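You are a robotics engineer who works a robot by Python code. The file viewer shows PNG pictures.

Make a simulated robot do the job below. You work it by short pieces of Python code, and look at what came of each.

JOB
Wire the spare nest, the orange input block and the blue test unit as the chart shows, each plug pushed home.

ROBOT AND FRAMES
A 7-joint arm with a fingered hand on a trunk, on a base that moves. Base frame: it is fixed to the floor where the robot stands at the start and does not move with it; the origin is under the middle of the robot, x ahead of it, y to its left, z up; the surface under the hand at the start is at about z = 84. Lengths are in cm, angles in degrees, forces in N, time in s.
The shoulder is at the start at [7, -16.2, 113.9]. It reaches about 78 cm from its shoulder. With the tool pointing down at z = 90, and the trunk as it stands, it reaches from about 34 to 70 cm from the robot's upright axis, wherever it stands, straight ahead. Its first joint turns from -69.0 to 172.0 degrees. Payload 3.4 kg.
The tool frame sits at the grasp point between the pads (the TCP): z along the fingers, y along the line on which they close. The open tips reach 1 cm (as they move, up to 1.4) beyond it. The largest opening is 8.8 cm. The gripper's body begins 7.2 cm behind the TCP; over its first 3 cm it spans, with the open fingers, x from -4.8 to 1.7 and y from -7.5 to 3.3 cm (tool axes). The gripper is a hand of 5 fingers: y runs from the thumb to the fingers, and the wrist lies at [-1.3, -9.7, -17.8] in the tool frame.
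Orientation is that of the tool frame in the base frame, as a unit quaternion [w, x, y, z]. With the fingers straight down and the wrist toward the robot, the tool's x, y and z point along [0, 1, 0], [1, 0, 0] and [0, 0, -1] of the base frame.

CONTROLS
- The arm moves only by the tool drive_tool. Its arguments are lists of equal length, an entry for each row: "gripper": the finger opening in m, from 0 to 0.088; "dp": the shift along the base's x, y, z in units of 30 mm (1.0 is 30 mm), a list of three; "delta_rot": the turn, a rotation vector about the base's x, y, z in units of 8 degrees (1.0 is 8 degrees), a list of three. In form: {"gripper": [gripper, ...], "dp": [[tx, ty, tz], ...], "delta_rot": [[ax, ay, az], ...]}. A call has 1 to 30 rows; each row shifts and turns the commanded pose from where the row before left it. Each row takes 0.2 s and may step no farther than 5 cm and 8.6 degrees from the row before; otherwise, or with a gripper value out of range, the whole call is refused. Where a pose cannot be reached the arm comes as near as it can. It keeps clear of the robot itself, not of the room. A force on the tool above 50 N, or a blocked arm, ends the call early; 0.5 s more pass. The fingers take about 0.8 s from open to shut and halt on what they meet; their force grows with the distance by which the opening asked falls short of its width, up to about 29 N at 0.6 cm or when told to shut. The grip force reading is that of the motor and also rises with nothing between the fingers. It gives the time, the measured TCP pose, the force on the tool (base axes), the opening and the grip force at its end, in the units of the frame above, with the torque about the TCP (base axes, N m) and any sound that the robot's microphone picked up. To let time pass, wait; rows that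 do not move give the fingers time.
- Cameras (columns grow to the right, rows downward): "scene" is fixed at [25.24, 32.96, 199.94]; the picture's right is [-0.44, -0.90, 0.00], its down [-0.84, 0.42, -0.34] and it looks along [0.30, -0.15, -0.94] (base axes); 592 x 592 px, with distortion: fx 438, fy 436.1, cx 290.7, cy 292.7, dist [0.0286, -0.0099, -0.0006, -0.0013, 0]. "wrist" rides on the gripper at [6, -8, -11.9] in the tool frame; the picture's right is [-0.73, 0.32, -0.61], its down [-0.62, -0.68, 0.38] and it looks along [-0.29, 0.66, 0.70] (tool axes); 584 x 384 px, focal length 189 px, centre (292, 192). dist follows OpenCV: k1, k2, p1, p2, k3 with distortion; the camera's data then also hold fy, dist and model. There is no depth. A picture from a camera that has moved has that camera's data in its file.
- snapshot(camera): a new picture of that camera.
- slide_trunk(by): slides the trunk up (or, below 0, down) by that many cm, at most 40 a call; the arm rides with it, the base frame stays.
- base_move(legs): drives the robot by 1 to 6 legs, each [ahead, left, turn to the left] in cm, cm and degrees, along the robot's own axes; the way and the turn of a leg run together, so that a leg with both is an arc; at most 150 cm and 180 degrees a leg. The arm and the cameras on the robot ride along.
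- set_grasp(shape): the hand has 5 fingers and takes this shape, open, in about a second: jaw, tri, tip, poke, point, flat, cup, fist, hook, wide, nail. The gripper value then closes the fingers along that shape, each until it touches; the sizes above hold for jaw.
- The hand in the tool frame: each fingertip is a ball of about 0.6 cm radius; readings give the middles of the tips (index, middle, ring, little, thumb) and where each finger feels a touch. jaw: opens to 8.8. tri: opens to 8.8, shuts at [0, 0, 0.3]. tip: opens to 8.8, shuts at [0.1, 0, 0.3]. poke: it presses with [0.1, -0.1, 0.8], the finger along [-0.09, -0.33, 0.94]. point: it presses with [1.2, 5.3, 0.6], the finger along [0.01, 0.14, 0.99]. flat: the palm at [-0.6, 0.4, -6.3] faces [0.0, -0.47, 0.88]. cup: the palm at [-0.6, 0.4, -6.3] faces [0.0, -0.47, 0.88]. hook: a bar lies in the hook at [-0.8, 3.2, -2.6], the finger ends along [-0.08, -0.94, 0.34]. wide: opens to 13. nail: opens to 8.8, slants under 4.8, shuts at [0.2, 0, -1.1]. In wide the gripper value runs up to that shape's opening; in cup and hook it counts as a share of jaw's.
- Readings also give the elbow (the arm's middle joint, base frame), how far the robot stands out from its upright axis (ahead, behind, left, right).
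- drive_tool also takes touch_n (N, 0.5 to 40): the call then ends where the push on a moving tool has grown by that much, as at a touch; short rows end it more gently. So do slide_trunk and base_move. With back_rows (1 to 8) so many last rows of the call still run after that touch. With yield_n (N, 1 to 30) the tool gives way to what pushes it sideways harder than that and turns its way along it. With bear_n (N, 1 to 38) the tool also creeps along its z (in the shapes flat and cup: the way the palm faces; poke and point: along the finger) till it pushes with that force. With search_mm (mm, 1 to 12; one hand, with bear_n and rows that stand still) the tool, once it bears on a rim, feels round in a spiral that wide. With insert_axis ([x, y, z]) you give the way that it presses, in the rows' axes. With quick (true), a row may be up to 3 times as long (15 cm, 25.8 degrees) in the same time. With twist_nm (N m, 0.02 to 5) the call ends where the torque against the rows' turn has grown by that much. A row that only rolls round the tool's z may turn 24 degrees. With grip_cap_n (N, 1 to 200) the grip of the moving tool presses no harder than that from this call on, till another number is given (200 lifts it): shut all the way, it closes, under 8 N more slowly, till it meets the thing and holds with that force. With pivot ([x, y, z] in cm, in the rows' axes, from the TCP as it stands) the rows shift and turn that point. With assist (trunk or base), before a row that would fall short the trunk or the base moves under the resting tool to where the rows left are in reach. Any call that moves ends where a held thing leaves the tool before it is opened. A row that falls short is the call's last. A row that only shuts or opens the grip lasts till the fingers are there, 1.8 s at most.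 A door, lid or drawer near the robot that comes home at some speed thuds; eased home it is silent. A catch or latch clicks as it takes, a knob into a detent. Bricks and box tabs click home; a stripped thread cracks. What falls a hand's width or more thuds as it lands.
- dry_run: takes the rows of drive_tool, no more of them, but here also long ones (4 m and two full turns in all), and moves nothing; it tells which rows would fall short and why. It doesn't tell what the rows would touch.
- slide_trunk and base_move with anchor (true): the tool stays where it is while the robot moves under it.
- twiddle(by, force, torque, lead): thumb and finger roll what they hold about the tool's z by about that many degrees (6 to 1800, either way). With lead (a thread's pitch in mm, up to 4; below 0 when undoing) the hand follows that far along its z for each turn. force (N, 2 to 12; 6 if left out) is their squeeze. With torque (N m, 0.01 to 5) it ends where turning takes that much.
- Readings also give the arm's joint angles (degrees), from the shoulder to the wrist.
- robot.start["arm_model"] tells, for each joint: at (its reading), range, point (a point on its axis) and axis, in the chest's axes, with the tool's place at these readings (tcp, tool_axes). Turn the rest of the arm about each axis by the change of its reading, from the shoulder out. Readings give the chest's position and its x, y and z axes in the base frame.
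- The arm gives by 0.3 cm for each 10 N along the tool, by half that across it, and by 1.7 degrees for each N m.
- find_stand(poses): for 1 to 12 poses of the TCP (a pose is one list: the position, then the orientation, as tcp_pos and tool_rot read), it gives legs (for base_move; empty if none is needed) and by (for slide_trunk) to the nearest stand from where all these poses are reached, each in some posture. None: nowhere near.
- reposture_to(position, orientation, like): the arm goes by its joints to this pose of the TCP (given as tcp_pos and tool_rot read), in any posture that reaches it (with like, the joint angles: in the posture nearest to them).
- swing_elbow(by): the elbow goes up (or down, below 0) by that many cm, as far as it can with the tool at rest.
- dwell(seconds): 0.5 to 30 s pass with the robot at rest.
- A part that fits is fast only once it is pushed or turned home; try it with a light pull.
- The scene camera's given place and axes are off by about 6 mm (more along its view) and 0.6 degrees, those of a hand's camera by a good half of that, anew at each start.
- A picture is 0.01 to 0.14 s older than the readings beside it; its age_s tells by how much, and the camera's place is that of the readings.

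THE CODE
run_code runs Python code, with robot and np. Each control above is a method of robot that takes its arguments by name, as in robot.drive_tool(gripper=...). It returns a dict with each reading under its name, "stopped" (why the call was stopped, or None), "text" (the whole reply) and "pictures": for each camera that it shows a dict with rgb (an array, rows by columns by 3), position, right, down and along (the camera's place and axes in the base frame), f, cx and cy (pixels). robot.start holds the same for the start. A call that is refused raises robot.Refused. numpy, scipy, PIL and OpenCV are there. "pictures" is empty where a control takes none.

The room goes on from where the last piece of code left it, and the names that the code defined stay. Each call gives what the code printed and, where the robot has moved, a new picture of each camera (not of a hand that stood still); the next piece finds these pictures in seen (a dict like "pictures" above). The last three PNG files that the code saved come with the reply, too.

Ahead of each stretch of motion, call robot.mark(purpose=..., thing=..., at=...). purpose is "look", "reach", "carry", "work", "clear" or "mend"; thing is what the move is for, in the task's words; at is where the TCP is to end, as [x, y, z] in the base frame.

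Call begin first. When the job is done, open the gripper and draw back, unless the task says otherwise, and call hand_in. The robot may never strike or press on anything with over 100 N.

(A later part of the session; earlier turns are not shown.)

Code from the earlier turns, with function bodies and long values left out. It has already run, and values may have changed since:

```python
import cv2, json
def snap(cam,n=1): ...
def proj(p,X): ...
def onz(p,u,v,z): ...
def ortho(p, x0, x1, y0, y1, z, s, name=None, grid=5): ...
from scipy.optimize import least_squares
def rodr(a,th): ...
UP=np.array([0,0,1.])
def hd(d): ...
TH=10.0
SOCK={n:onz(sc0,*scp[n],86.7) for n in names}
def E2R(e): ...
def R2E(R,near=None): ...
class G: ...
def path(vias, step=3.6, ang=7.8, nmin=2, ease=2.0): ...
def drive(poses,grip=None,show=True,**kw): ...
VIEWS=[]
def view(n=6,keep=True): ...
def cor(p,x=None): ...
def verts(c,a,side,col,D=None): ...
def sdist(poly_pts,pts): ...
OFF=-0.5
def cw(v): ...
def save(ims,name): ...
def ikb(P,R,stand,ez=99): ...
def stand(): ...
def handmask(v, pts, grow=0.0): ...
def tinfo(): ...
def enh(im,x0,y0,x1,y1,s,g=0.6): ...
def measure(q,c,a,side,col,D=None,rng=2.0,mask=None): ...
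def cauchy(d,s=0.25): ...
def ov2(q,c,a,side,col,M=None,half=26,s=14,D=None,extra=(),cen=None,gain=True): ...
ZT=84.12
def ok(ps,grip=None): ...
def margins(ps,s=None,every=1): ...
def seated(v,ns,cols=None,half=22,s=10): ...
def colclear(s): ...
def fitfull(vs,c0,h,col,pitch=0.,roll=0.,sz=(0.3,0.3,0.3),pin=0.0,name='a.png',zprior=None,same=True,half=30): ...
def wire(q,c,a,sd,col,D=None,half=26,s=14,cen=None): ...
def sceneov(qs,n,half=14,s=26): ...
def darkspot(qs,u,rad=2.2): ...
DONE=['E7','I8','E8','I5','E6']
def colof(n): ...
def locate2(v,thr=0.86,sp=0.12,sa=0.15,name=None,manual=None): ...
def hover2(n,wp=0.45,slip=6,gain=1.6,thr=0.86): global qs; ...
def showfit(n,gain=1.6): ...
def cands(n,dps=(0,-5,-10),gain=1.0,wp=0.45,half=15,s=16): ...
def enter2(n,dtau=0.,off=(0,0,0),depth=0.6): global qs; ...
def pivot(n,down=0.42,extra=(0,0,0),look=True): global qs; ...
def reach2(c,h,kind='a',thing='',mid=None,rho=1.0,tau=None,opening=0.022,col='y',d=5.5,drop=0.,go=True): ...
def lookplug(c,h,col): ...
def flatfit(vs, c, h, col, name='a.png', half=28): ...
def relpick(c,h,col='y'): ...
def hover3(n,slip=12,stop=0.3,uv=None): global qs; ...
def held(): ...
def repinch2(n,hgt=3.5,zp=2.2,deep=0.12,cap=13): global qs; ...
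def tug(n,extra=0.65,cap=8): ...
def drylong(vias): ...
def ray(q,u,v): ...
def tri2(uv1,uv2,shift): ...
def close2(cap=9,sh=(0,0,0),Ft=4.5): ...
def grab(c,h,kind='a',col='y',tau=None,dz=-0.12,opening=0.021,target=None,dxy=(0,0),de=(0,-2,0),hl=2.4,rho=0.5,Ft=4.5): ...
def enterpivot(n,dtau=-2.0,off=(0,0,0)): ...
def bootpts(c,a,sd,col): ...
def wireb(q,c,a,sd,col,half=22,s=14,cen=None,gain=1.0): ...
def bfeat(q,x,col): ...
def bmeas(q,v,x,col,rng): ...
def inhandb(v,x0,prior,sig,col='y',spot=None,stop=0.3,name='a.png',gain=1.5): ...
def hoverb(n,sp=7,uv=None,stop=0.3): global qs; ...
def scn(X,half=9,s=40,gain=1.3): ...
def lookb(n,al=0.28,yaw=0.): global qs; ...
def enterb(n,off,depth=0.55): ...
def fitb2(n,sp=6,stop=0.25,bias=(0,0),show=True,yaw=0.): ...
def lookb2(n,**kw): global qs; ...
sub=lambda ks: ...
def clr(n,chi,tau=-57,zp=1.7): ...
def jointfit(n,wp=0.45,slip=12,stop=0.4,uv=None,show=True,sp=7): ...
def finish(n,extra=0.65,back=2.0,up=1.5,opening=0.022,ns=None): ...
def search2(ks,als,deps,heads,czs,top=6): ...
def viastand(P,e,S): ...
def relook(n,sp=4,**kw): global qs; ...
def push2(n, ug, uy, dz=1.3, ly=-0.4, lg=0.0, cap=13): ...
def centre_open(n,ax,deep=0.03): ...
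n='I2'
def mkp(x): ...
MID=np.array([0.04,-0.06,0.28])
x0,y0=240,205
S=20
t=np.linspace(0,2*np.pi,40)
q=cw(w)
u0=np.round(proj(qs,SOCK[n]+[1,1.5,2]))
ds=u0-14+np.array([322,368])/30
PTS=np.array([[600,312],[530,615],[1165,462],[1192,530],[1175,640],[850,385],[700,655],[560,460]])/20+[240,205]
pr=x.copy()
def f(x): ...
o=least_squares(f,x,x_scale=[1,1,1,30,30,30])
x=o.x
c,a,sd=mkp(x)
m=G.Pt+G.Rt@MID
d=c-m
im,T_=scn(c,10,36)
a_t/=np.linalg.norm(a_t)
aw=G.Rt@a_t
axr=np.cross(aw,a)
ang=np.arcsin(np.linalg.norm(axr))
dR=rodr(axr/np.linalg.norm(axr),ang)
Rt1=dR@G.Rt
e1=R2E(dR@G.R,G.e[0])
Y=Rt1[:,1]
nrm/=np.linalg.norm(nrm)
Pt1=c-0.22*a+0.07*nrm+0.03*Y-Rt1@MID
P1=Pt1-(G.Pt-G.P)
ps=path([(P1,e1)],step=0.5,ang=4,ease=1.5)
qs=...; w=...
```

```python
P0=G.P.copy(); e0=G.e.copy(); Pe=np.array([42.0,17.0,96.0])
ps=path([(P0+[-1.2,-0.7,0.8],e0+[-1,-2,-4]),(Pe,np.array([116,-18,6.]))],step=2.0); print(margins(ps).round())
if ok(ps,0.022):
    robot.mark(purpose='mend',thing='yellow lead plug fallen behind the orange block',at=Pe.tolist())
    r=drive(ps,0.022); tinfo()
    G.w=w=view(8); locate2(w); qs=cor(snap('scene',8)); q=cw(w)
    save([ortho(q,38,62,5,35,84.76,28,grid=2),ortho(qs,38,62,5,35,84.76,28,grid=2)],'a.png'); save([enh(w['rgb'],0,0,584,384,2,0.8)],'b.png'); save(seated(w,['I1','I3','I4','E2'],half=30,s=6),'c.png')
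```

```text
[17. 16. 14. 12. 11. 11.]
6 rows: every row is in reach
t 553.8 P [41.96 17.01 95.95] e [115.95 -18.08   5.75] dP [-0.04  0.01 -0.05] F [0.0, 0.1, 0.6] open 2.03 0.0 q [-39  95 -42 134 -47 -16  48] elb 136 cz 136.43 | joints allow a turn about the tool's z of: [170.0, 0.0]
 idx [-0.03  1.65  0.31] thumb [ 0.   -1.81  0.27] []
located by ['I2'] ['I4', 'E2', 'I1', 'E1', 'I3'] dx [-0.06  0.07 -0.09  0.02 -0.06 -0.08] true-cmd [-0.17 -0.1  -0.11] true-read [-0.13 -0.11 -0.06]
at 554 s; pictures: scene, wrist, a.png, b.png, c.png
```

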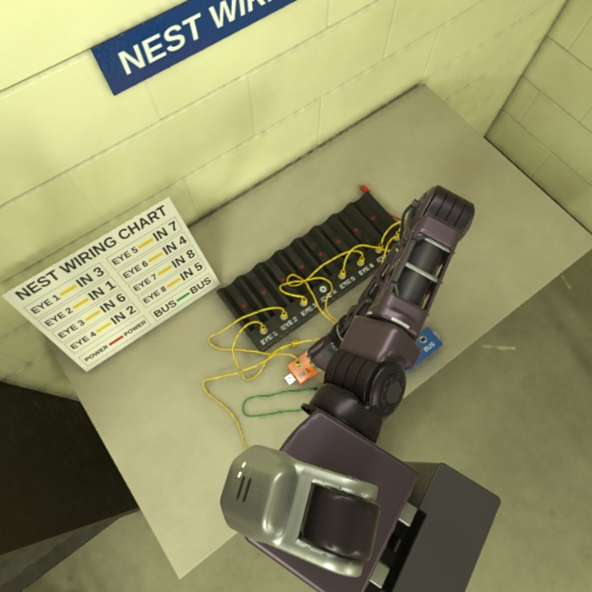

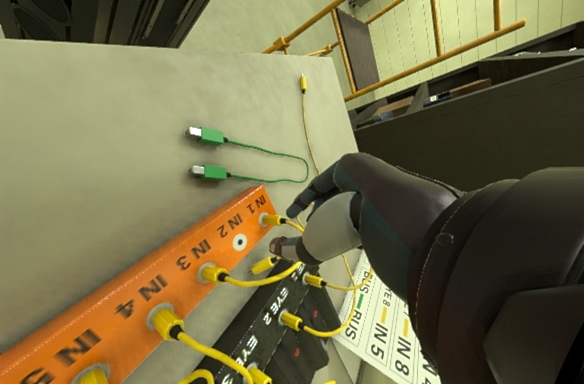

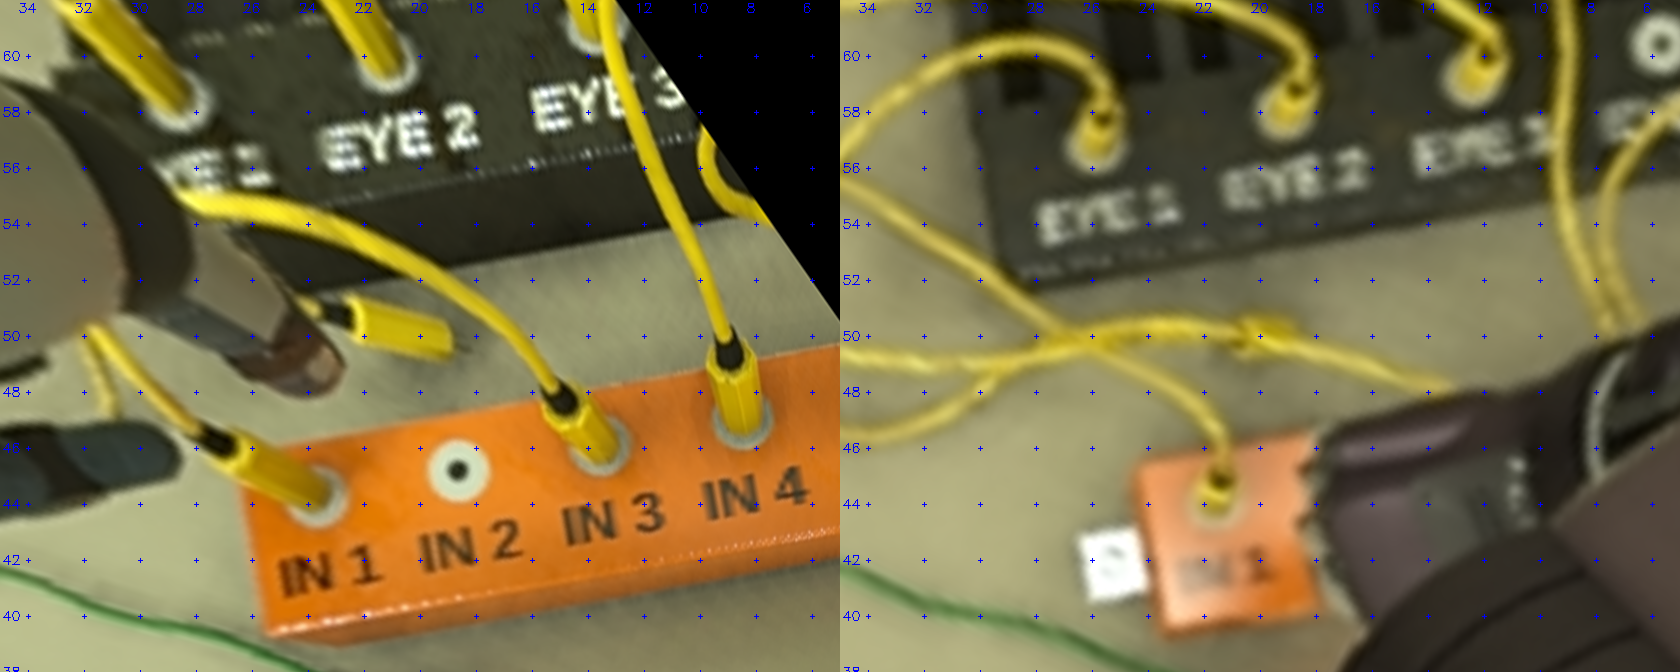

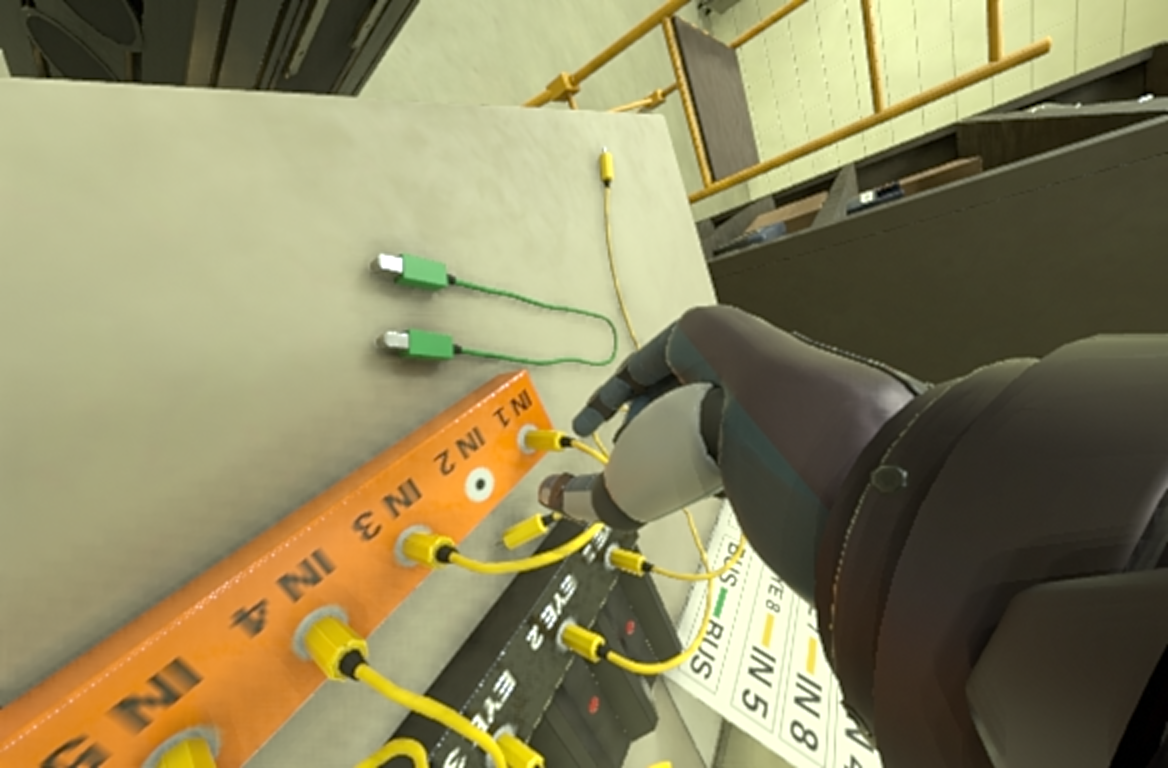

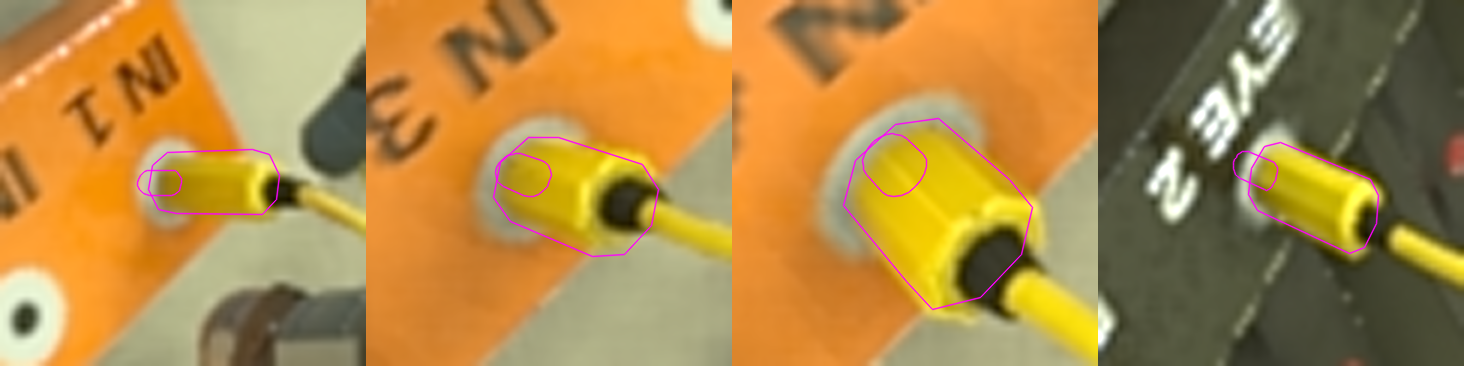

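```python
x0,y0=235,240;S=20
im=enh(w['rgb'],x0,y0,x0+55,y0+45,S,0.9).copy(); im2,T_=scn(np.array([50,20.5,85.2]),12,37); save([im,im2],'b.png'); print(np.round(proj(qs,np.array([50,20.5,85.2]))))
```

```text
[292. 343.]
at 554 s; pictures: b.png
```

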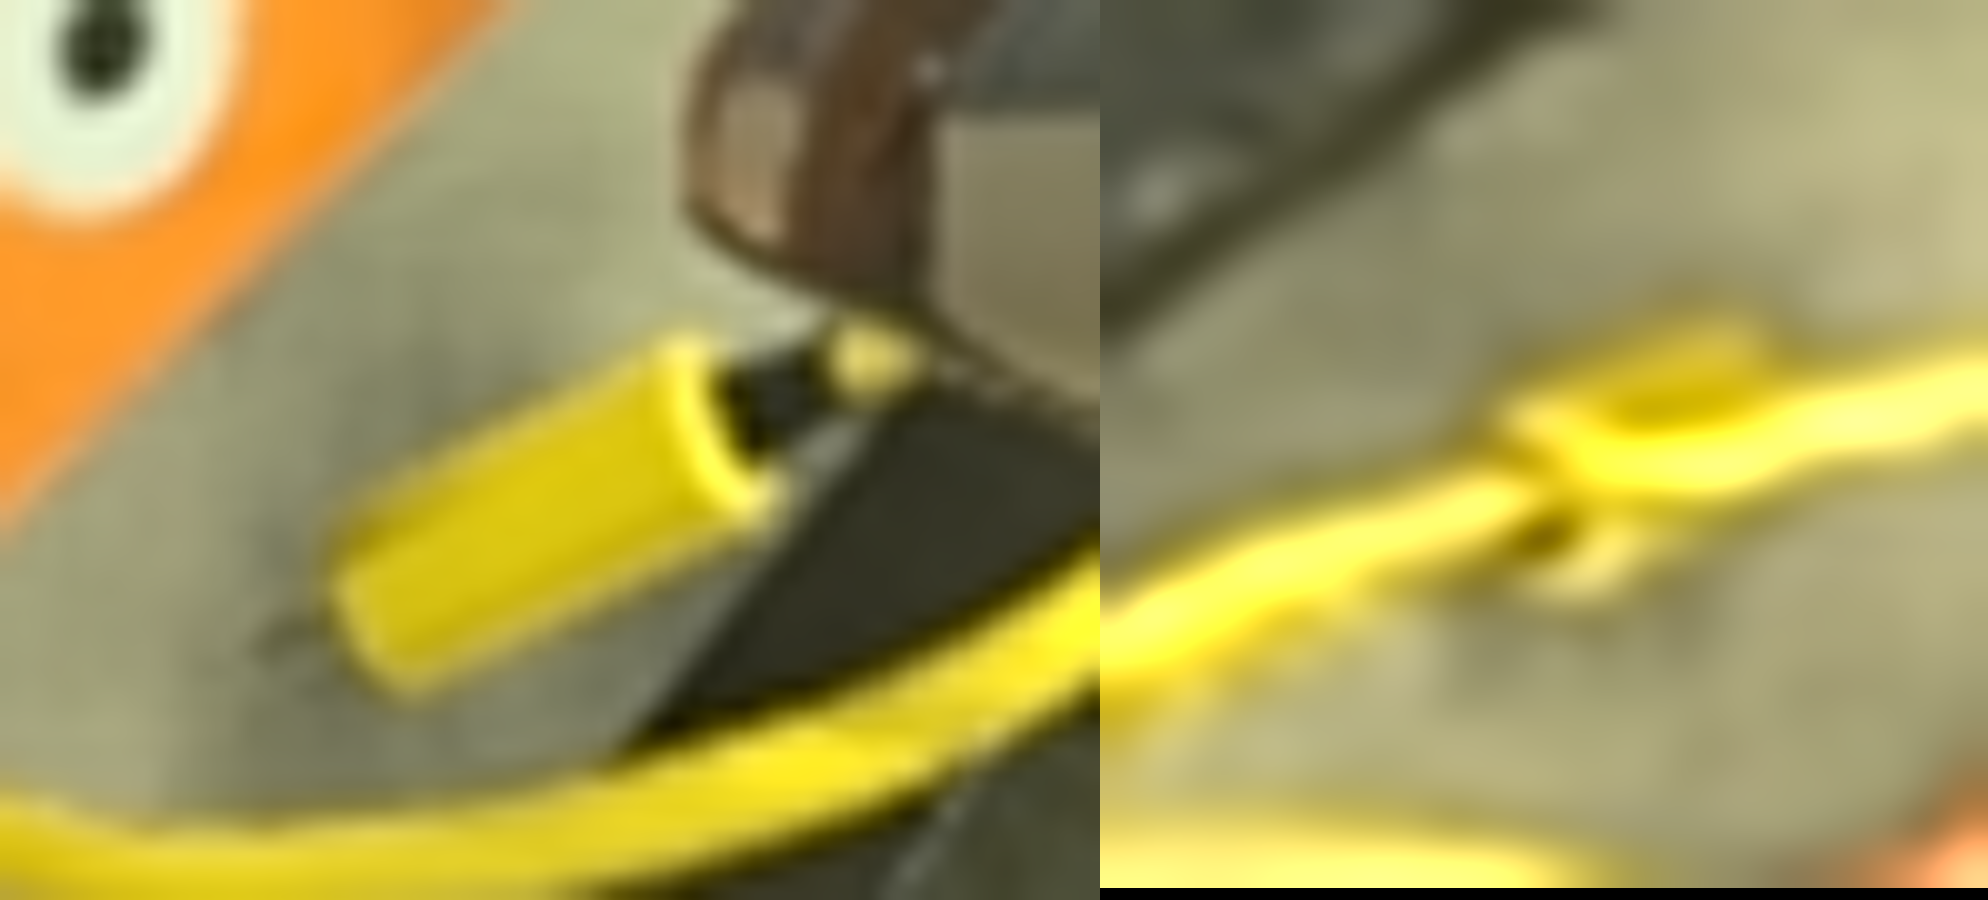

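```python
def tri_(q1,uv1,q2,uv2):
    A=[];b=[]
    for q_,uv in((q1,uv1),(q2,uv2)):
        o_=np.array(q_['position']); d=onz(q_,uv[0],uv[1],80)-o_; d/=np.linalg.norm(d); M=np.eye(3)-np.outer(d,d); A.append(M); b.append(M@o_)
    X=np.linalg.lstsq(np.vstack(A),np.concatenate(b),rcond=None)[0]; return X,np.linalg.norm(np.vstack(A)@X-np.concatenate(b))
boot,e_=tri_(q,(273.5,260),qs,(291.6,344.5)); tip=onz(q,248.25,272,84.3); d=tip-boot; print(boot,e_,tip,np.linalg.norm(d),'h',np.degrees(np.arctan2(d[1],d[0])),'pitch',np.degrees(np.arcsin(d[2]/np.linalg.norm(d))))
a=d/np.linalg.norm(d); c=boot+1.68*a
x,c,a,sd,D=fitfull([q],c,np.degrees(np.arctan2(a[1],a[0])),'y',pitch=np.degrees(np.arcsin(a[2])),sz=(0.01,0.01,0.01),name=None or 'c.png')
save([ortho(qs,36,64,10,50,84.76,30,grid=2)],'a.png')
save([enh(w['rgb'],240,160,400,340,6,0.85)],'b.png')
```

```text
[49.25 21.01 87.23] 0.10031303168734618 [49.86 18.56 84.3 ] 3.867864083219998 h -76.12880829258623 pitch -49.26014653002451
c [49.53 19.98 86.03] h -69.3 pitch -51.7 roll -0.6 L 2.65 W 1.28 H 1.28 low 0.47 sd [ 0.54  0.51  0.86 10.09  6.73  9.07  0.01  0.01  0.01]
at 554 s; pictures: c.png, a.png, b.png
```

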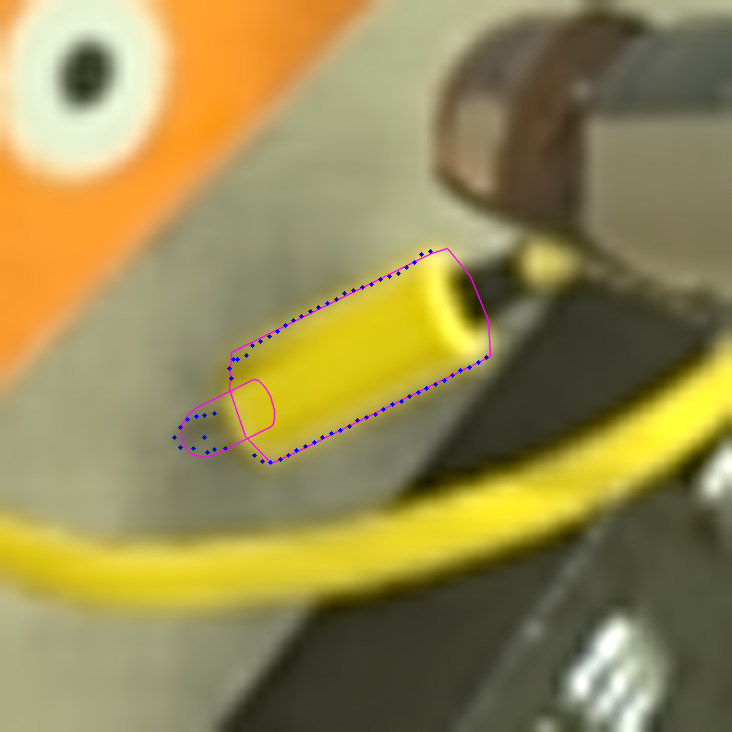

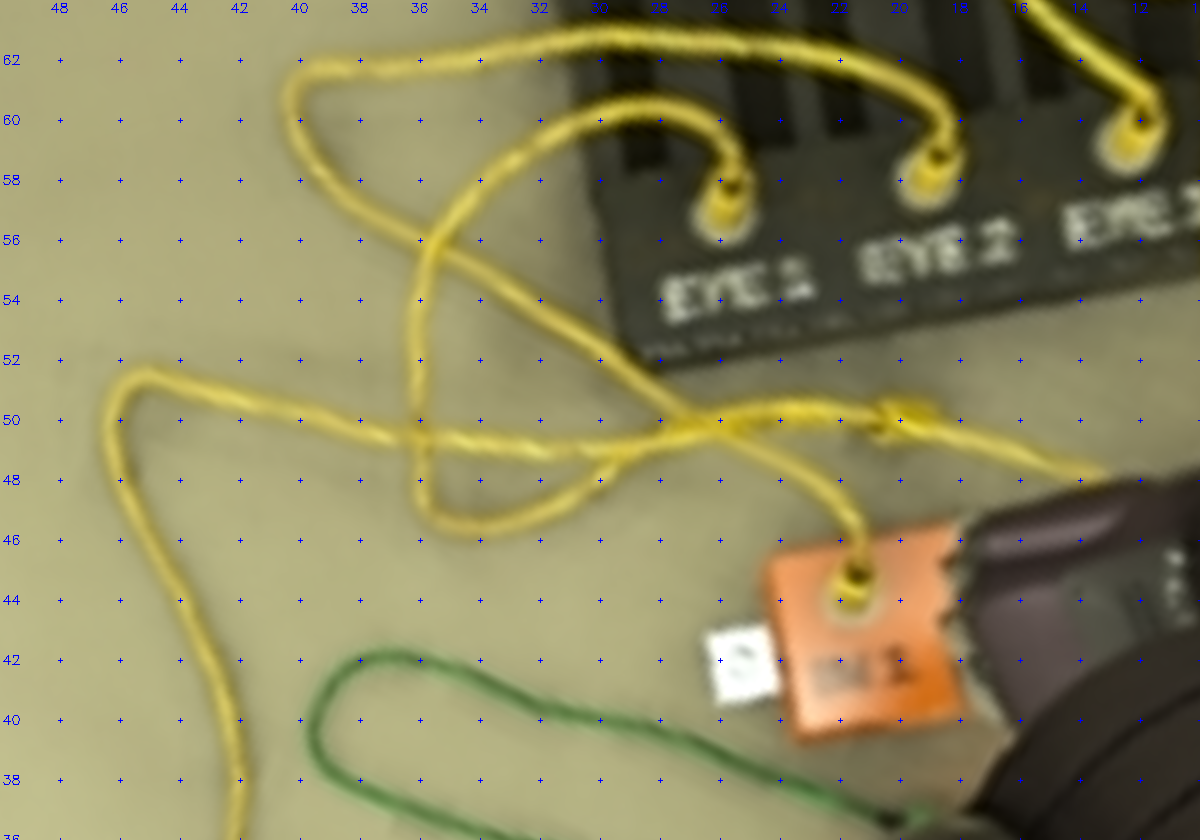

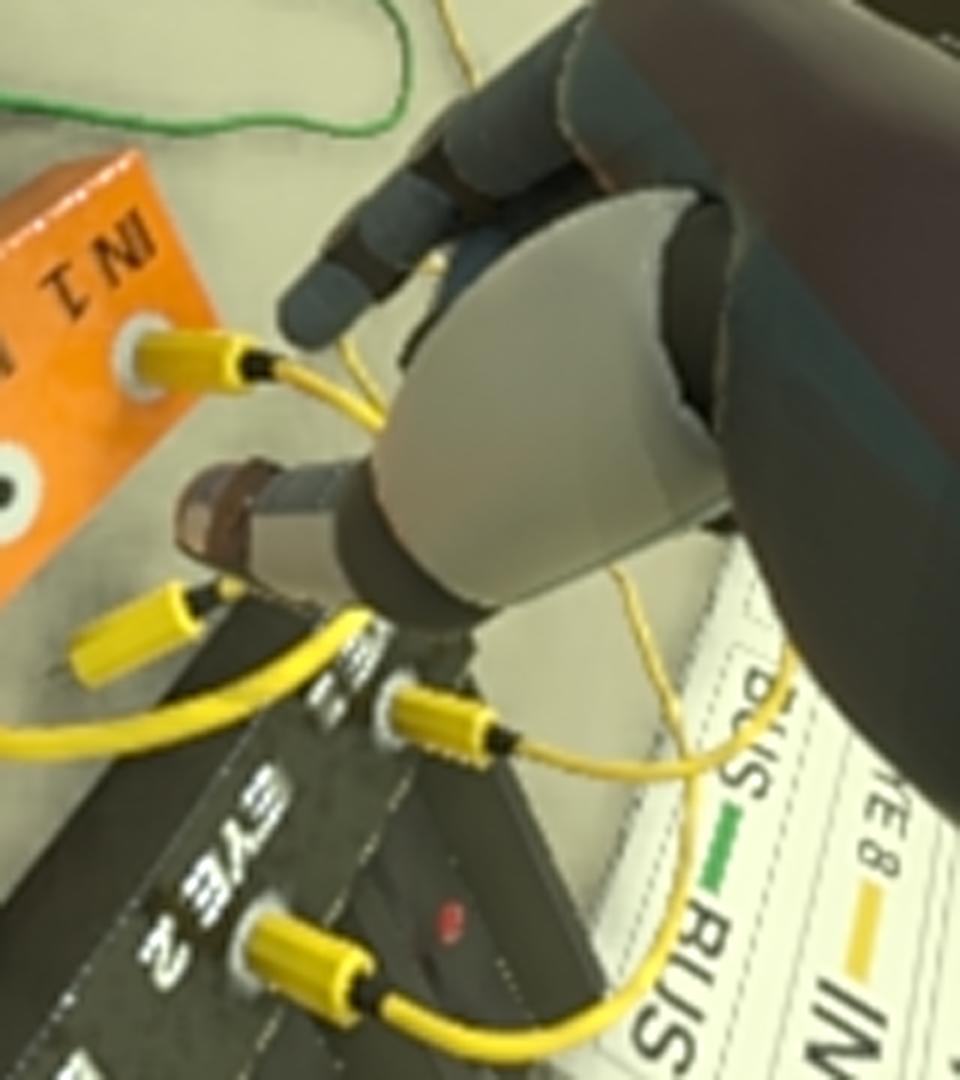

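```python
def handsph(op=2.2):
    d=(op-2.2)/2
    S=[((0,1.65+d,0.3),0.62),((0,2.3+0.8*d,-1.0),0.75),((0,2.8+0.5*d,-3.0),0.9),((0.2,2.3,-5.2),1.0),((0.3,1.5,-7.3),1.3),
       ((-1.3,2.2,-2.7),0.9),((-1.2,0.8,-3.3),0.8),((-0.65,-0.22,-4.92),0.62),((-1.3,2.2,-5.2),1.0),((-2.6,1.9,-3.2),0.9),((-2.4,0.5,-3.9),0.8),((-2.6,1.9,-5.5),1.0),((-3.9,1.4,-4.2),0.85),((-3.5,0.2,-4.7),0.75),((-3.8,1.2,-6.3),1.0),
       ((0,-1.78-d,0.25),0.62),((0.1,-2.5-0.8*d,-0.9),0.8),((0.2,-3.1-0.6*d,-2.2),1.0),((0.4,-3.7,-4.6),1.4),((0,-4.2,-7.5),2.0),((-1.4,-1,-8.5),3.0),((-1.3,-5,-12.5),3.6),((-1.3,-9.7,-17.8),4.5),((6,-8,-11.9),2.0),((3.5,-7.5,-13),1.2)]
    return np.array([s[0] for s in S],float),np.array([s[1] for s in S])
def boxd(X,o,lo,hi):
    U=np.c_[(X-o)@hd(TH),(X-o)@hd(TH+90),X[:,2]]; d=np.maximum(np.maximum(lo-U,U-hi),0); return np.where(d.max(1)>0,np.linalg.norm(d,axis=1),-np.minimum(U-lo,hi-U).min(1))
def clearance(P,R,op=2.2,skip=(),verbose=False):
    C,r=handsph(op); X=P+C@R.T; out={}
    out['block']=boxd(X,SOCK['I1']*[1,1,0],np.array([-4.2,-45.6,80]),np.array([1.9,2.6,87.22]))-r
    out['nest']=boxd(X,SOCK['E1']*[1,1,0],np.array([-4.3,-50.3,80]),np.array([17,3.6,87.41]))-r
    out['blue']=boxd(X,SOCK['BP']*[1,1,0],np.array([-3.9,-9.3,80]),np.array([1.9,3.3,87.61]))-r
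    for k in DONE:
        if k in skip: continue
        d=X-SOCK[k]; out[k]=np.hypot(np.maximum(np.linalg.norm(d[:,:2],axis=1)-(0.7 if colof(k)=='y' else 0.9),0),np.maximum(d[:,2]-3.6,0))-r
    tb=X[:,2]-ZT-r; tb[[0,15]]+=1; tb[[1,16]]+=0.5; out['table']=tb
    b=sorted((v.min(),k,int(v.argmin())) for k,v in out.items())
    return [(round(float(x[0]),2),x[1],x[2]) for x in b[:3]] if verbose else b[0][0]
# check of the model on the pose where the fingers met IN 1
print(clearance(np.array([44.65,18.85,89.65]),E2R([113.57,-25.78,23.3]),2.4,verbose=True))
cP=np.array([49.55,19.95,85.97]); aP=hd(-73)*np.cos(np.radians(50))-UP*np.sin(np.radians(50))
def gripR(a,p,phi):
    h=np.degrees(np.arctan2(a[1],a[0])); y=rodr(a,np.radians(phi))@hd(h-90); at=np.array([np.cos(np.radians(p)),0,np.sin(np.radians(p))]); Y=np.array([0,1.,0])
    return np.c_[a,y,np.cross(a,y)]@np.c_[at,Y,np.cross(at,Y)].T
for p in(25,35,45,55):
    for phi in(-20,0,15,30,45,60):
        R=gripR(aP,p,phi); P=cP-0.3*aP-R@MID; e=R2E(R,150)
        print(p,phi,e.round(),'ik',round(ikb(P,R,stand())[0]),clearance(P,R,2.2,verbose=True)[:2])
for p in(115,130,140):
    for phi in(160,180,200):
        R=gripR(aP,180-p,phi); R=gripR(aP,p,phi); P=cP-0.3*aP-R@MID; e=R2E(R,20)
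        print(p,phi,e.round(),'ik',round(ikb(P,R,stand())[0]),clearance(P,R,2.2,verbose=True)[:2])
```

```text
[(-0.63, 'I1', 1), (0.87, 'block', 0), (2.53, 'I3', 17)]
25 -20 [213. -27. -13.] ik 5 [(-0.79, 'nest', 17), (-0.77, 'E2', 19)]
25 0 [197. -25.   0.] ik 5 [(-0.26, 'nest', 16), (0.72, 'block', 1)]
25 15 [185. -26.  10.] ik 13 [(0.08, 'nest', 16), (0.44, 'block', 1)]
25 30 [173. -29.  19.] ik 22 [(-0.1, 'block', 2), (0.61, 'nest', 16)]
25 45 [160. -34.  27.] ik 35 [(-0.79, 'block', 2), (0.02, 'I1', 11)]
25 60 [144. -42.  34.] ik 32 [(-1.32, 'block', 2), (-0.81, 'I1', 11)]
35 -20 [213. -17. -13.] ik 2 [(-0.61, 'nest', 17), (0.39, 'E2', 19)]
35 0 [197. -15.   0.] ik 16 [(-0.23, 'nest', 16), (0.71, 'block', 1)]
35 15 [185. -16.  10.] ik 29 [(0.1, 'nest', 16), (0.45, 'block', 1)]
35 30 [173. -19.  19.] ik 37 [(0.11, 'block', 2), (0.63, 'nest', 16)]
35 45 [160. -24.  27.] ik 32 [(-0.54, 'block', 2), (0.0, 'I1', 11)]
35 60 [144. -32.  34.] ik 28 [(-1.12, 'block', 2), (-0.62, 'I1', 8)]
45 -20 [213.  -7. -13.] ik 11 [(-0.49, 'nest', 17), (1.31, 'block', 1)]
45 0 [197.  -5.   0.] ik 24 [(-0.21, 'nest', 16), (0.69, 'block', 1)]
45 15 [185.  -6.  10.] ik 32 [(0.11, 'nest', 16), (0.46, 'block', 1)]
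45 30 [173.  -9.  19.] ik 36 [(0.23, 'block', 2), (0.58, 'I1', 8)]
45 45 [160. -14.  27.] ik 30 [(-0.38, 'block', 2), (0.02, 'I1', 8)]
45 60 [144. -22.  34.] ik 26 [(-0.85, 'block', 2), (-0.78, 'I1', 4)]
55 -20 [213.   3. -13.] ik 11 [(-0.45, 'nest', 17), (0.94, 'E1', 19)]
55 0 [197.   5.   0.] ik 21 [(-0.18, 'nest', 16), (0.66, 'block', 1)]
55 15 [185.   4.  10.] ik 27 [(0.1, 'nest', 16), (0.48, 'block', 1)]
55 30 [173.   1.  19.] ik 34 [(0.28, 'block', 2), (0.58, 'nest', 16)]
55 45 [160.  -4.  27.] ik 31 [(-0.28, 'block', 2), (-0.05, 'I1', 3)]
55 60 [144. -12.  34.] ik 27 [(-0.68, 'I1', 4), (-0.51, 'block', 2)]
115 160 [ 33. -13.  13.] ik 18 [(0.0, 'nest', 1), (0.97, 'block', 16)]
115 180 [ 17. -15.  -0.] ik 25 [(-0.02, 'nest', 1), (0.29, 'I1', 18)]
115 200 [  1. -13. -13.] ik 28 [(-0.65, 'I1', 18), (-0.25, 'block', 17)]
130 160 [33.  2. 13.] ik 28 [(-0.13, 'nest', 1), (1.1, 'block', 16)]
130 180 [17.  0.  0.] ik 26 [(-0.06, 'nest', 1), (0.53, 'block', 16)]
130 200 [  1.   2. -13.] ik 26 [(-0.21, 'block', 17), (-0.0, 'I1', 18)]
140 160 [33. 12. 13.] ik 32 [(-0.21, 'nest', 1), (1.17, 'block', 16)]
140 180 [17. 10.  0.] ik 29 [(-0.09, 'nest', 1), (0.55, 'block', 16)]
140 200 [  1.  12. -13.] ik 29 [(-0.25, 'block', 17), (0.44, 'nest', 1)]
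at 554 s; pictures: none, as the robot has not moved
```

```python
def cord3(q,uvs,qs,poly,z0=84.76):
    S=np.array(qs['position']); poly=np.array(poly,float); t=np.r_[0,np.cumsum(np.linalg.norm(np.diff(poly,axis=0),axis=1))]; tt=np.linspace(0,t[-1],200); pl=np.c_[np.interp(tt,t,poly[:,0]),np.interp(tt,t,poly[:,1])]; out=[]
    for uv in uvs:
        best=None
        for z in np.arange(84.3,99,0.1):
            X=onz(q,uv[0],uv[1],z); Y=S+(X-S)*(z0-S[2])/(X[2]-S[2]); d=np.linalg.norm(pl-Y[:2],axis=1).min()
            if best is None or d<best[0]: best=(d,X)
        out.append(best[1]); print(uv,best[1].round(1),round(best[0],2))
    return np.array(out)
A2=cord3(q,[(228,280),(240,284),(255,284),(270,281),(285,274),(298,263)],qs,[(46.8,11.5),(48.1,13.4),(48.9,16),(49.9,19.3),(50.3,22),(50.3,24),(49.8,26.5)])
A3=cord3(q,[(288,221),(296,224),(303,229)],qs,[(45.3,21.3),(46.8,21.7),(48.2,23.3),(49.8,26.2),(52,29.5)])
R=gripR(aP,40,20); Pg=cP-0.3*aP-R@MID; eg=R2E(R,180); print(Pg,eg,clearance(Pg,R,2.1,verbose=True))
for off in([3,0,9],[3,0,6],[2.5,0,4.5],[1.5,0,3.5],[0.5,-0.2,2.5],[0.2,-0.2,1.5]):
    for op in(0.6,2.1):
        C,r_=handsph(op); X=Pg+off+C@R.T; print(off,op,clearance(Pg+off,R,op,verbose=True)[:2],'arch',round(min(np.linalg.norm(X-p,axis=1).__sub__(r_).min() for p in A2),1))
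```

```text
(228, 280) [48.9 15.6 84.3] 0.05
(240, 284) [47.4 14.6 89.1] 0.01
(255, 284) [45.2 13.3 94. ] 0.01
(270, 281) [46.5 15.2 93.4] 0.03
(285, 274) [46.9 16.8 93.7] 0.02
(298, 263) [48.3 20.3 92.3] 0.03
(288, 221) [43.8 22.  91.1] 0.43
(296, 224) [44.2 22.1 92.1] 0.04
(303, 229) [45.  22.4 92.7] 0.03
[49.37 20.11 86.46] [181.42 -11.74  12.7 ] [(0.3, 'nest', 16), (0.45, 'block', 1), (1.27, 'I1', 11)]
[3, 0, 9] 0.6 [(4.77, 'E2', 15), (6.54, 'E1', 15)] arch 3.6
[3, 0, 9] 2.1 [(4.55, 'E2', 15), (6.43, 'E1', 15)] arch 3.0
[3, 0, 6] 0.6 [(2.78, 'E2', 15), (4.06, 'nest', 0)] arch 1.6
[3, 0, 6] 2.1 [(2.24, 'E2', 15), (4.1, 'nest', 0)] arch 1.1
[2.5, 0, 4.5] 0.6 [(2.34, 'E2', 16), (2.78, 'nest', 0)] arch 0.4
[2.5, 0, 4.5] 2.1 [(1.88, 'E2', 16), (3.01, 'nest', 0)] arch 0.4
[1.5, 0, 3.5] 0.6 [(2.0, 'nest', 15), (2.75, 'E2', 17)] arch -0.4
[1.5, 0, 3.5] 2.1 [(2.07, 'nest', 15), (2.41, 'E2', 17)] arch -0.4
[0.5, -0.2, 2.5] 0.6 [(1.66, 'nest', 15), (2.25, 'I1', 5)] arch -0.7
[0.5, -0.2, 2.5] 2.1 [(1.33, 'nest', 15), (2.01, 'block', 1)] arch -0.7
[0.2, -0.2, 1.5] 0.6 [(1.44, 'nest', 15), (1.61, 'block', 1)] arch 0.2
[0.2, -0.2, 1.5] 2.1 [(0.82, 'nest', 15), (1.07, 'block', 1)] arch 0.2
at 554 s; pictures: none, as the robot has not moved
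```

```python
e0=G.e.copy(); Ph=Pg+[2.4,0,4.6]
ps=path([(np.array([46.5,18.3,98.]),e0+(eg-e0)*0.5),(Pg+[3,0,8.5],e0+(eg-e0)*0.92),(Ph,eg)],step=2.6); print(margins(ps).round(),[round(clearance(P,R,2.1),1) for P,R in ps])
if ok(ps,0.021):
    robot.mark(purpose='mend',thing='yellow lead plug fallen behind the orange block',at=Pg.tolist())
    r=drive(ps,0.021); tinfo()
    G.w=w=view(8); locate2(w); qs=cor(snap('scene',8)); q=cw(w)
    save([wire(q,cP,aP,hd(17),'y',half=30,s=12,cen=np.round(proj(q,cP)))],'a.png'); save([enh(w['rgb'],0,0,584,384,2,0.8)],'b.png')
```

```text
[10. 10. 11. 13. 15. 19. 23. 29. 31. 31. 32.] [np.float64(5.3), np.float64(5.8), np.float64(6.1), np.float64(6.3), np.float64(6.4), np.float64(6.5), np.float64(6.8), np.float64(5.2), np.float64(3.2), np.float64(2.3), np.float64(2.0)]
11 rows: every row is in reach
t 559.1 P [51.66 20.19 91.09] e [181.32 -11.7   12.62] dP [-0.11  0.08  0.03] F [0.6, 0.3, -0.2] open 2.29 0.0 q [  12   70  -53  108   84  -65 -129] elb 124 cz 136.29 | joints allow a turn about the tool's z of: [200.0, -100.0]
 idx [-0.03  1.65  0.31] thumb [ 0.   -1.68  0.23] []
located by ['I2'] ['I5', 'I4', 'E2', 'E1', 'I3'] dx [ 0.01 -0.05 -0.05  0.13 -0.01 -0.13] true-cmd [-0.21 -0.02  0.04] true-read [-0.1  -0.1   0.01]
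at 559 s; pictures: scene, wrist, a.png, b.png
```

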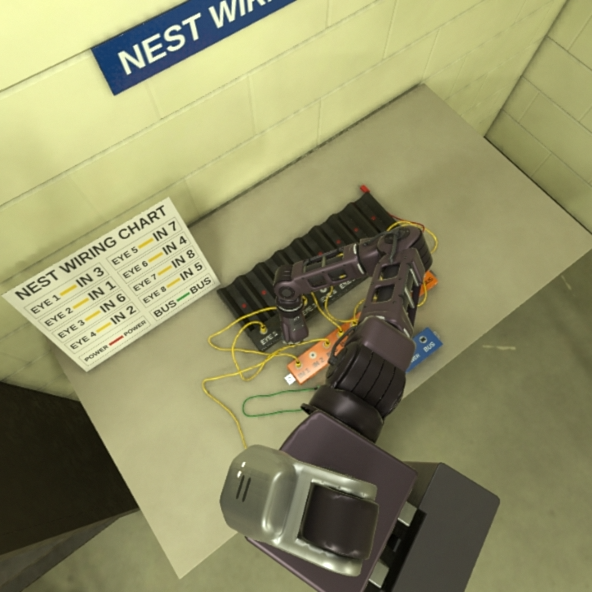

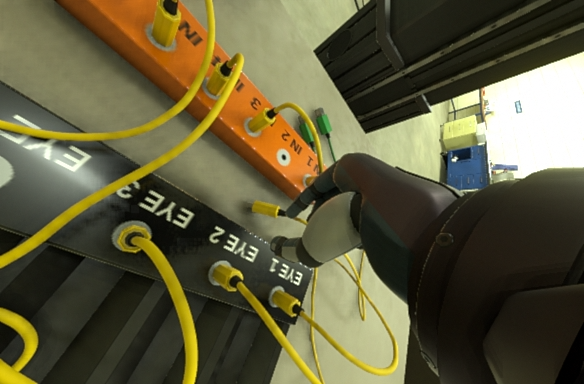

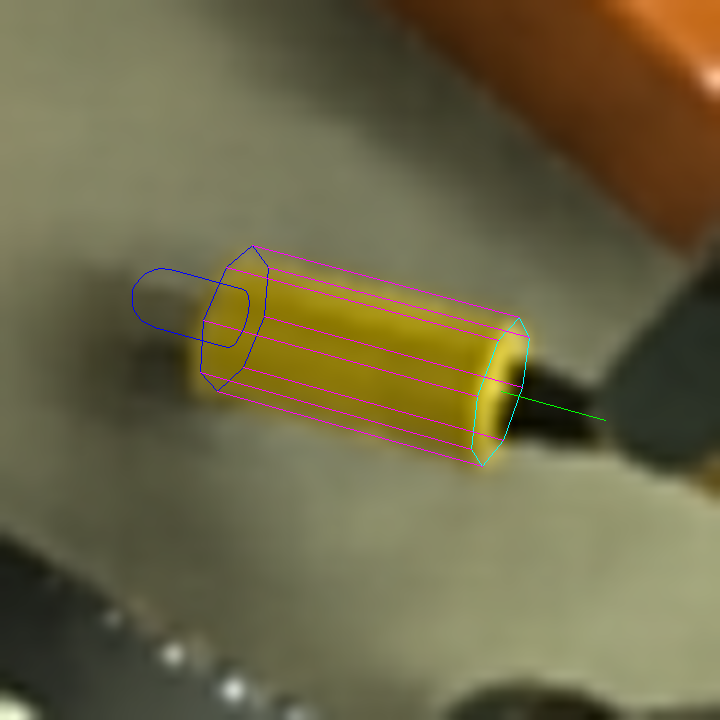

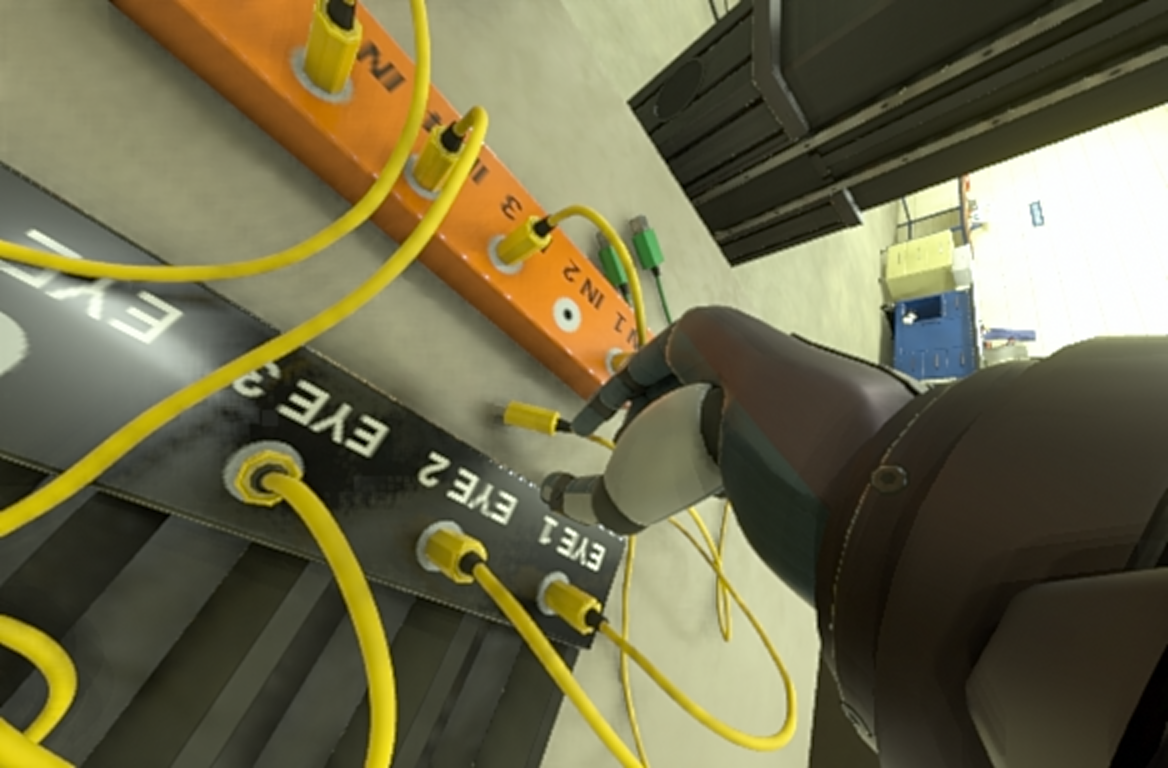

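```python
w0=VIEWS[-2]
x,c,a,sd,D=fitfull([cw(w0),q],cP,-73,'y',pitch=-50,sz=(0.01,0.01,0.01),name='a.png'); print('tip z',(c+2.35*a)[2])
def planpinch(c,a,p,phi,along=0.28,deep=0.03):
    R=gripR(a,p,phi); nrm=np.cross(a,R[:,1]); return c-along*a+deep*nrm-R@MID,R
for phi in(15,20,25,30):
    Pg,R=planpinch(c,a,40,phi); print(phi,Pg,R2E(R,180),clearance(Pg,R,2.1,verbose=True))
```

```text
c [49.59 20.   85.88] h -70.8 pitch -50.5 roll -11.2 L 2.65 W 1.27 H 1.28 low 0.31 sd [0.01 0.01 0.02 0.55 0.72 1.16 0.01 0.01 0.01]
tip z 84.06327439881316
15 [49.43 20.16 86.34] [187.5  -11.45   9.48] [(0.04, 'nest', 16), (0.54, 'block', 1), (1.52, 'I1', 11)]
20 [49.42 20.17 86.34] [183.49 -12.22  12.57] [(0.19, 'nest', 16), (0.5, 'block', 1), (1.25, 'I1', 11)]
25 [49.4  20.17 86.33] [179.39 -13.22  15.6 ] [(0.28, 'block', 2), (0.34, 'nest', 16), (0.98, 'I1', 11)]
30 [49.39 20.17 86.32] [175.17 -14.46  18.55] [(0.07, 'block', 2), (0.51, 'nest', 16), (0.73, 'I1', 11)]
at 559 s; pictures: a.png
```

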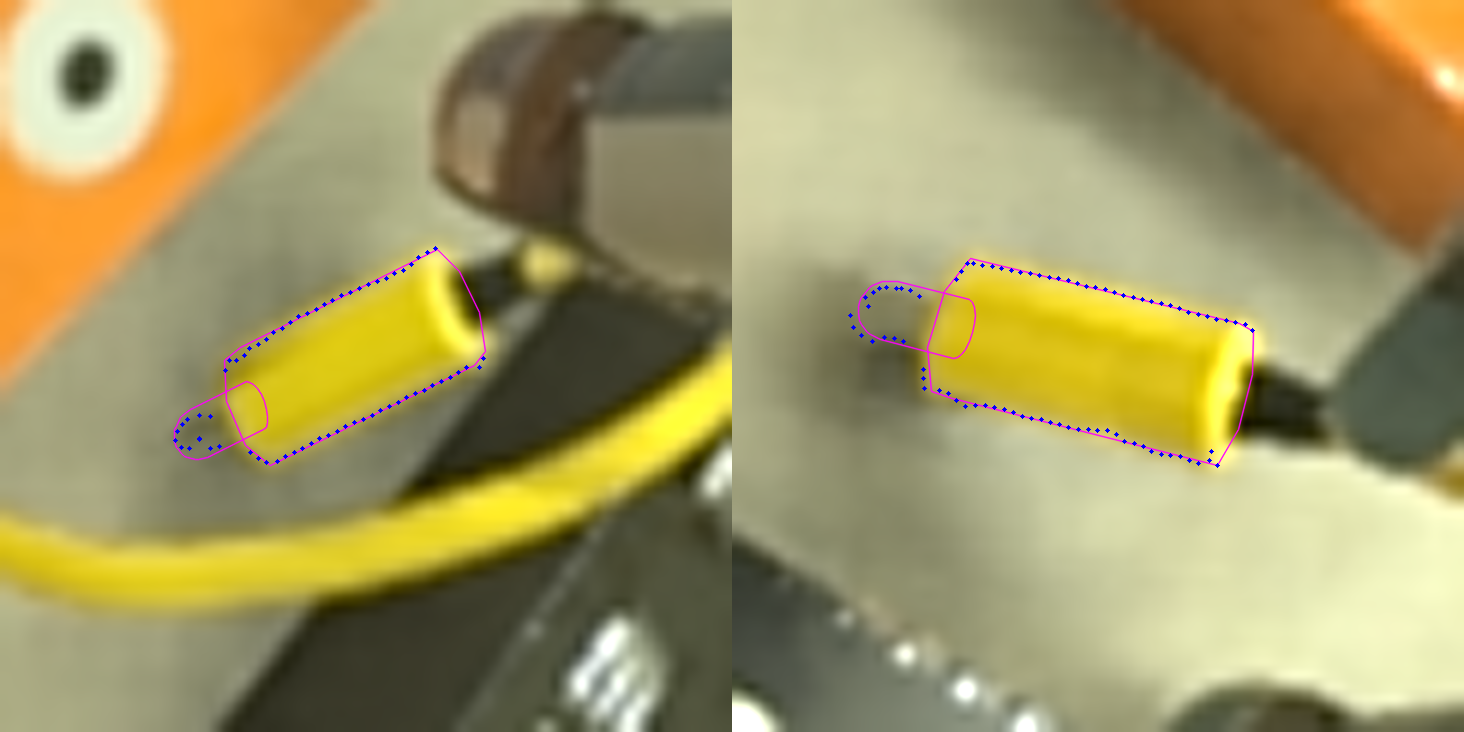

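```python
cP,aP,sP=c.copy(),a.copy(),sd.copy()
Pg,R=planpinch(cP,aP,40,24); eg=R2E(R@G.Rt.T@G.R,180); b_=G.Pt-G.P
P1=Pg-1.3*R[:,2]-b_
ps=path([(Pg-3.0*R[:,2]+[0.9,0,0]-b_,eg),(P1,eg)],step=1.2); print([round(float(clearance(P+b_,R_,2.1)),1) for P,R_ in ps])
r=drive(ps,0.021); tinfo()
def refit1(cP,aP,sP,name='a.png',sg=(0.2,0.2,0.2,5,5,10)):
    # the plug seen once more: its pin stays on the table
    G.w=w=view(6); locate2(w); q=cw(w); h0=np.degrees(np.arctan2(aP[1],aP[0])); p0=np.degrees(np.arcsin(aP[2])); x=np.r_[cP,h0,p0,-11.]; pr=x.copy(); z0=(cP+2.35*aP)[2]
    def mk_(x):
        a=hd(x[3])*np.cos(np.radians(x[4]))+UP*np.sin(np.radians(x[4])); return x[:3],a,rodr(a,np.radians(x[5]))@hd(x[3]+90)
    for rng in(3,2.2,1.5,1.1):
        M=measure(q,*mk_(x),'y',None,rng,lambda p:handmask(w,p,0.1)); s=0.25 if rng<2 else .8
        def f(x):
            c,a,sd=mk_(x); return np.concatenate([M[1]*cauchy(sdist(proj(q,verts(c,a,sd,'y'))+OFF,M[0]),s)/0.3,(x-pr)/sg,[((c+2.35*a)[2]-z0)/0.02],((c+2.35*a)-(cP+2.35*aP))[:2]/0.08])
        o=least_squares(f,x,x_scale=[1,1,1,30,30,30]); x=o.x
    c,a,sd=mk_(x); print(x,o.cost/len(o.fun)); save([ov2(q,c,a,sd,'y',M,half=30,s=12,cen=proj(q,c))],name)
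    m=G.Pt+G.Rt@MID; Y=G.Rt[:,1]; nrm=np.cross(a,Y); nrm/=np.linalg.norm(nrm); d=c-m; print('plug rel tips: along %.2f y %.2f n %.2f'%(d@a,d@Y,d@nrm),'a in tool',G.Rt.T@a); return c,a,sd
c,a,sd=refit1(cP,aP,sP)
```

```text
[2.4, 2.6, 2.1, 1.4, 0.6, 0.3]
t 560.8 P [49.22 19.84 87.51] e [180.36 -12.73  15.09] dP [-0.07 -0.06 -0.  ] F [-0.1, 0.0, 0.7] open 2.29 0.0 q [   7   68  -56  108   78  -56 -127] elb 123 cz 136.29 | joints allow a turn about the tool's z of: [180.0, -90.0]
 idx [-0.03  1.65  0.31] thumb [ 0.   -1.68  0.23] []
located by ['I2'] ['I4', 'E3', 'E2', 'E1', 'I3'] dx [-0.03  0.03 -0.15  0.01  0.   -0.03] true-cmd [-0.23 -0.12 -0.02] true-read [-0.16 -0.06 -0.01]
[ 49.32  19.91  85.82 -64.59 -48.46  35.24] 0.3008717728269647
plug rel tips: along 1.04 y 0.25 n 0.93 a in tool [ 0.76 -0.08  0.64]
at 561 s; pictures: scene, wrist, a.png
```

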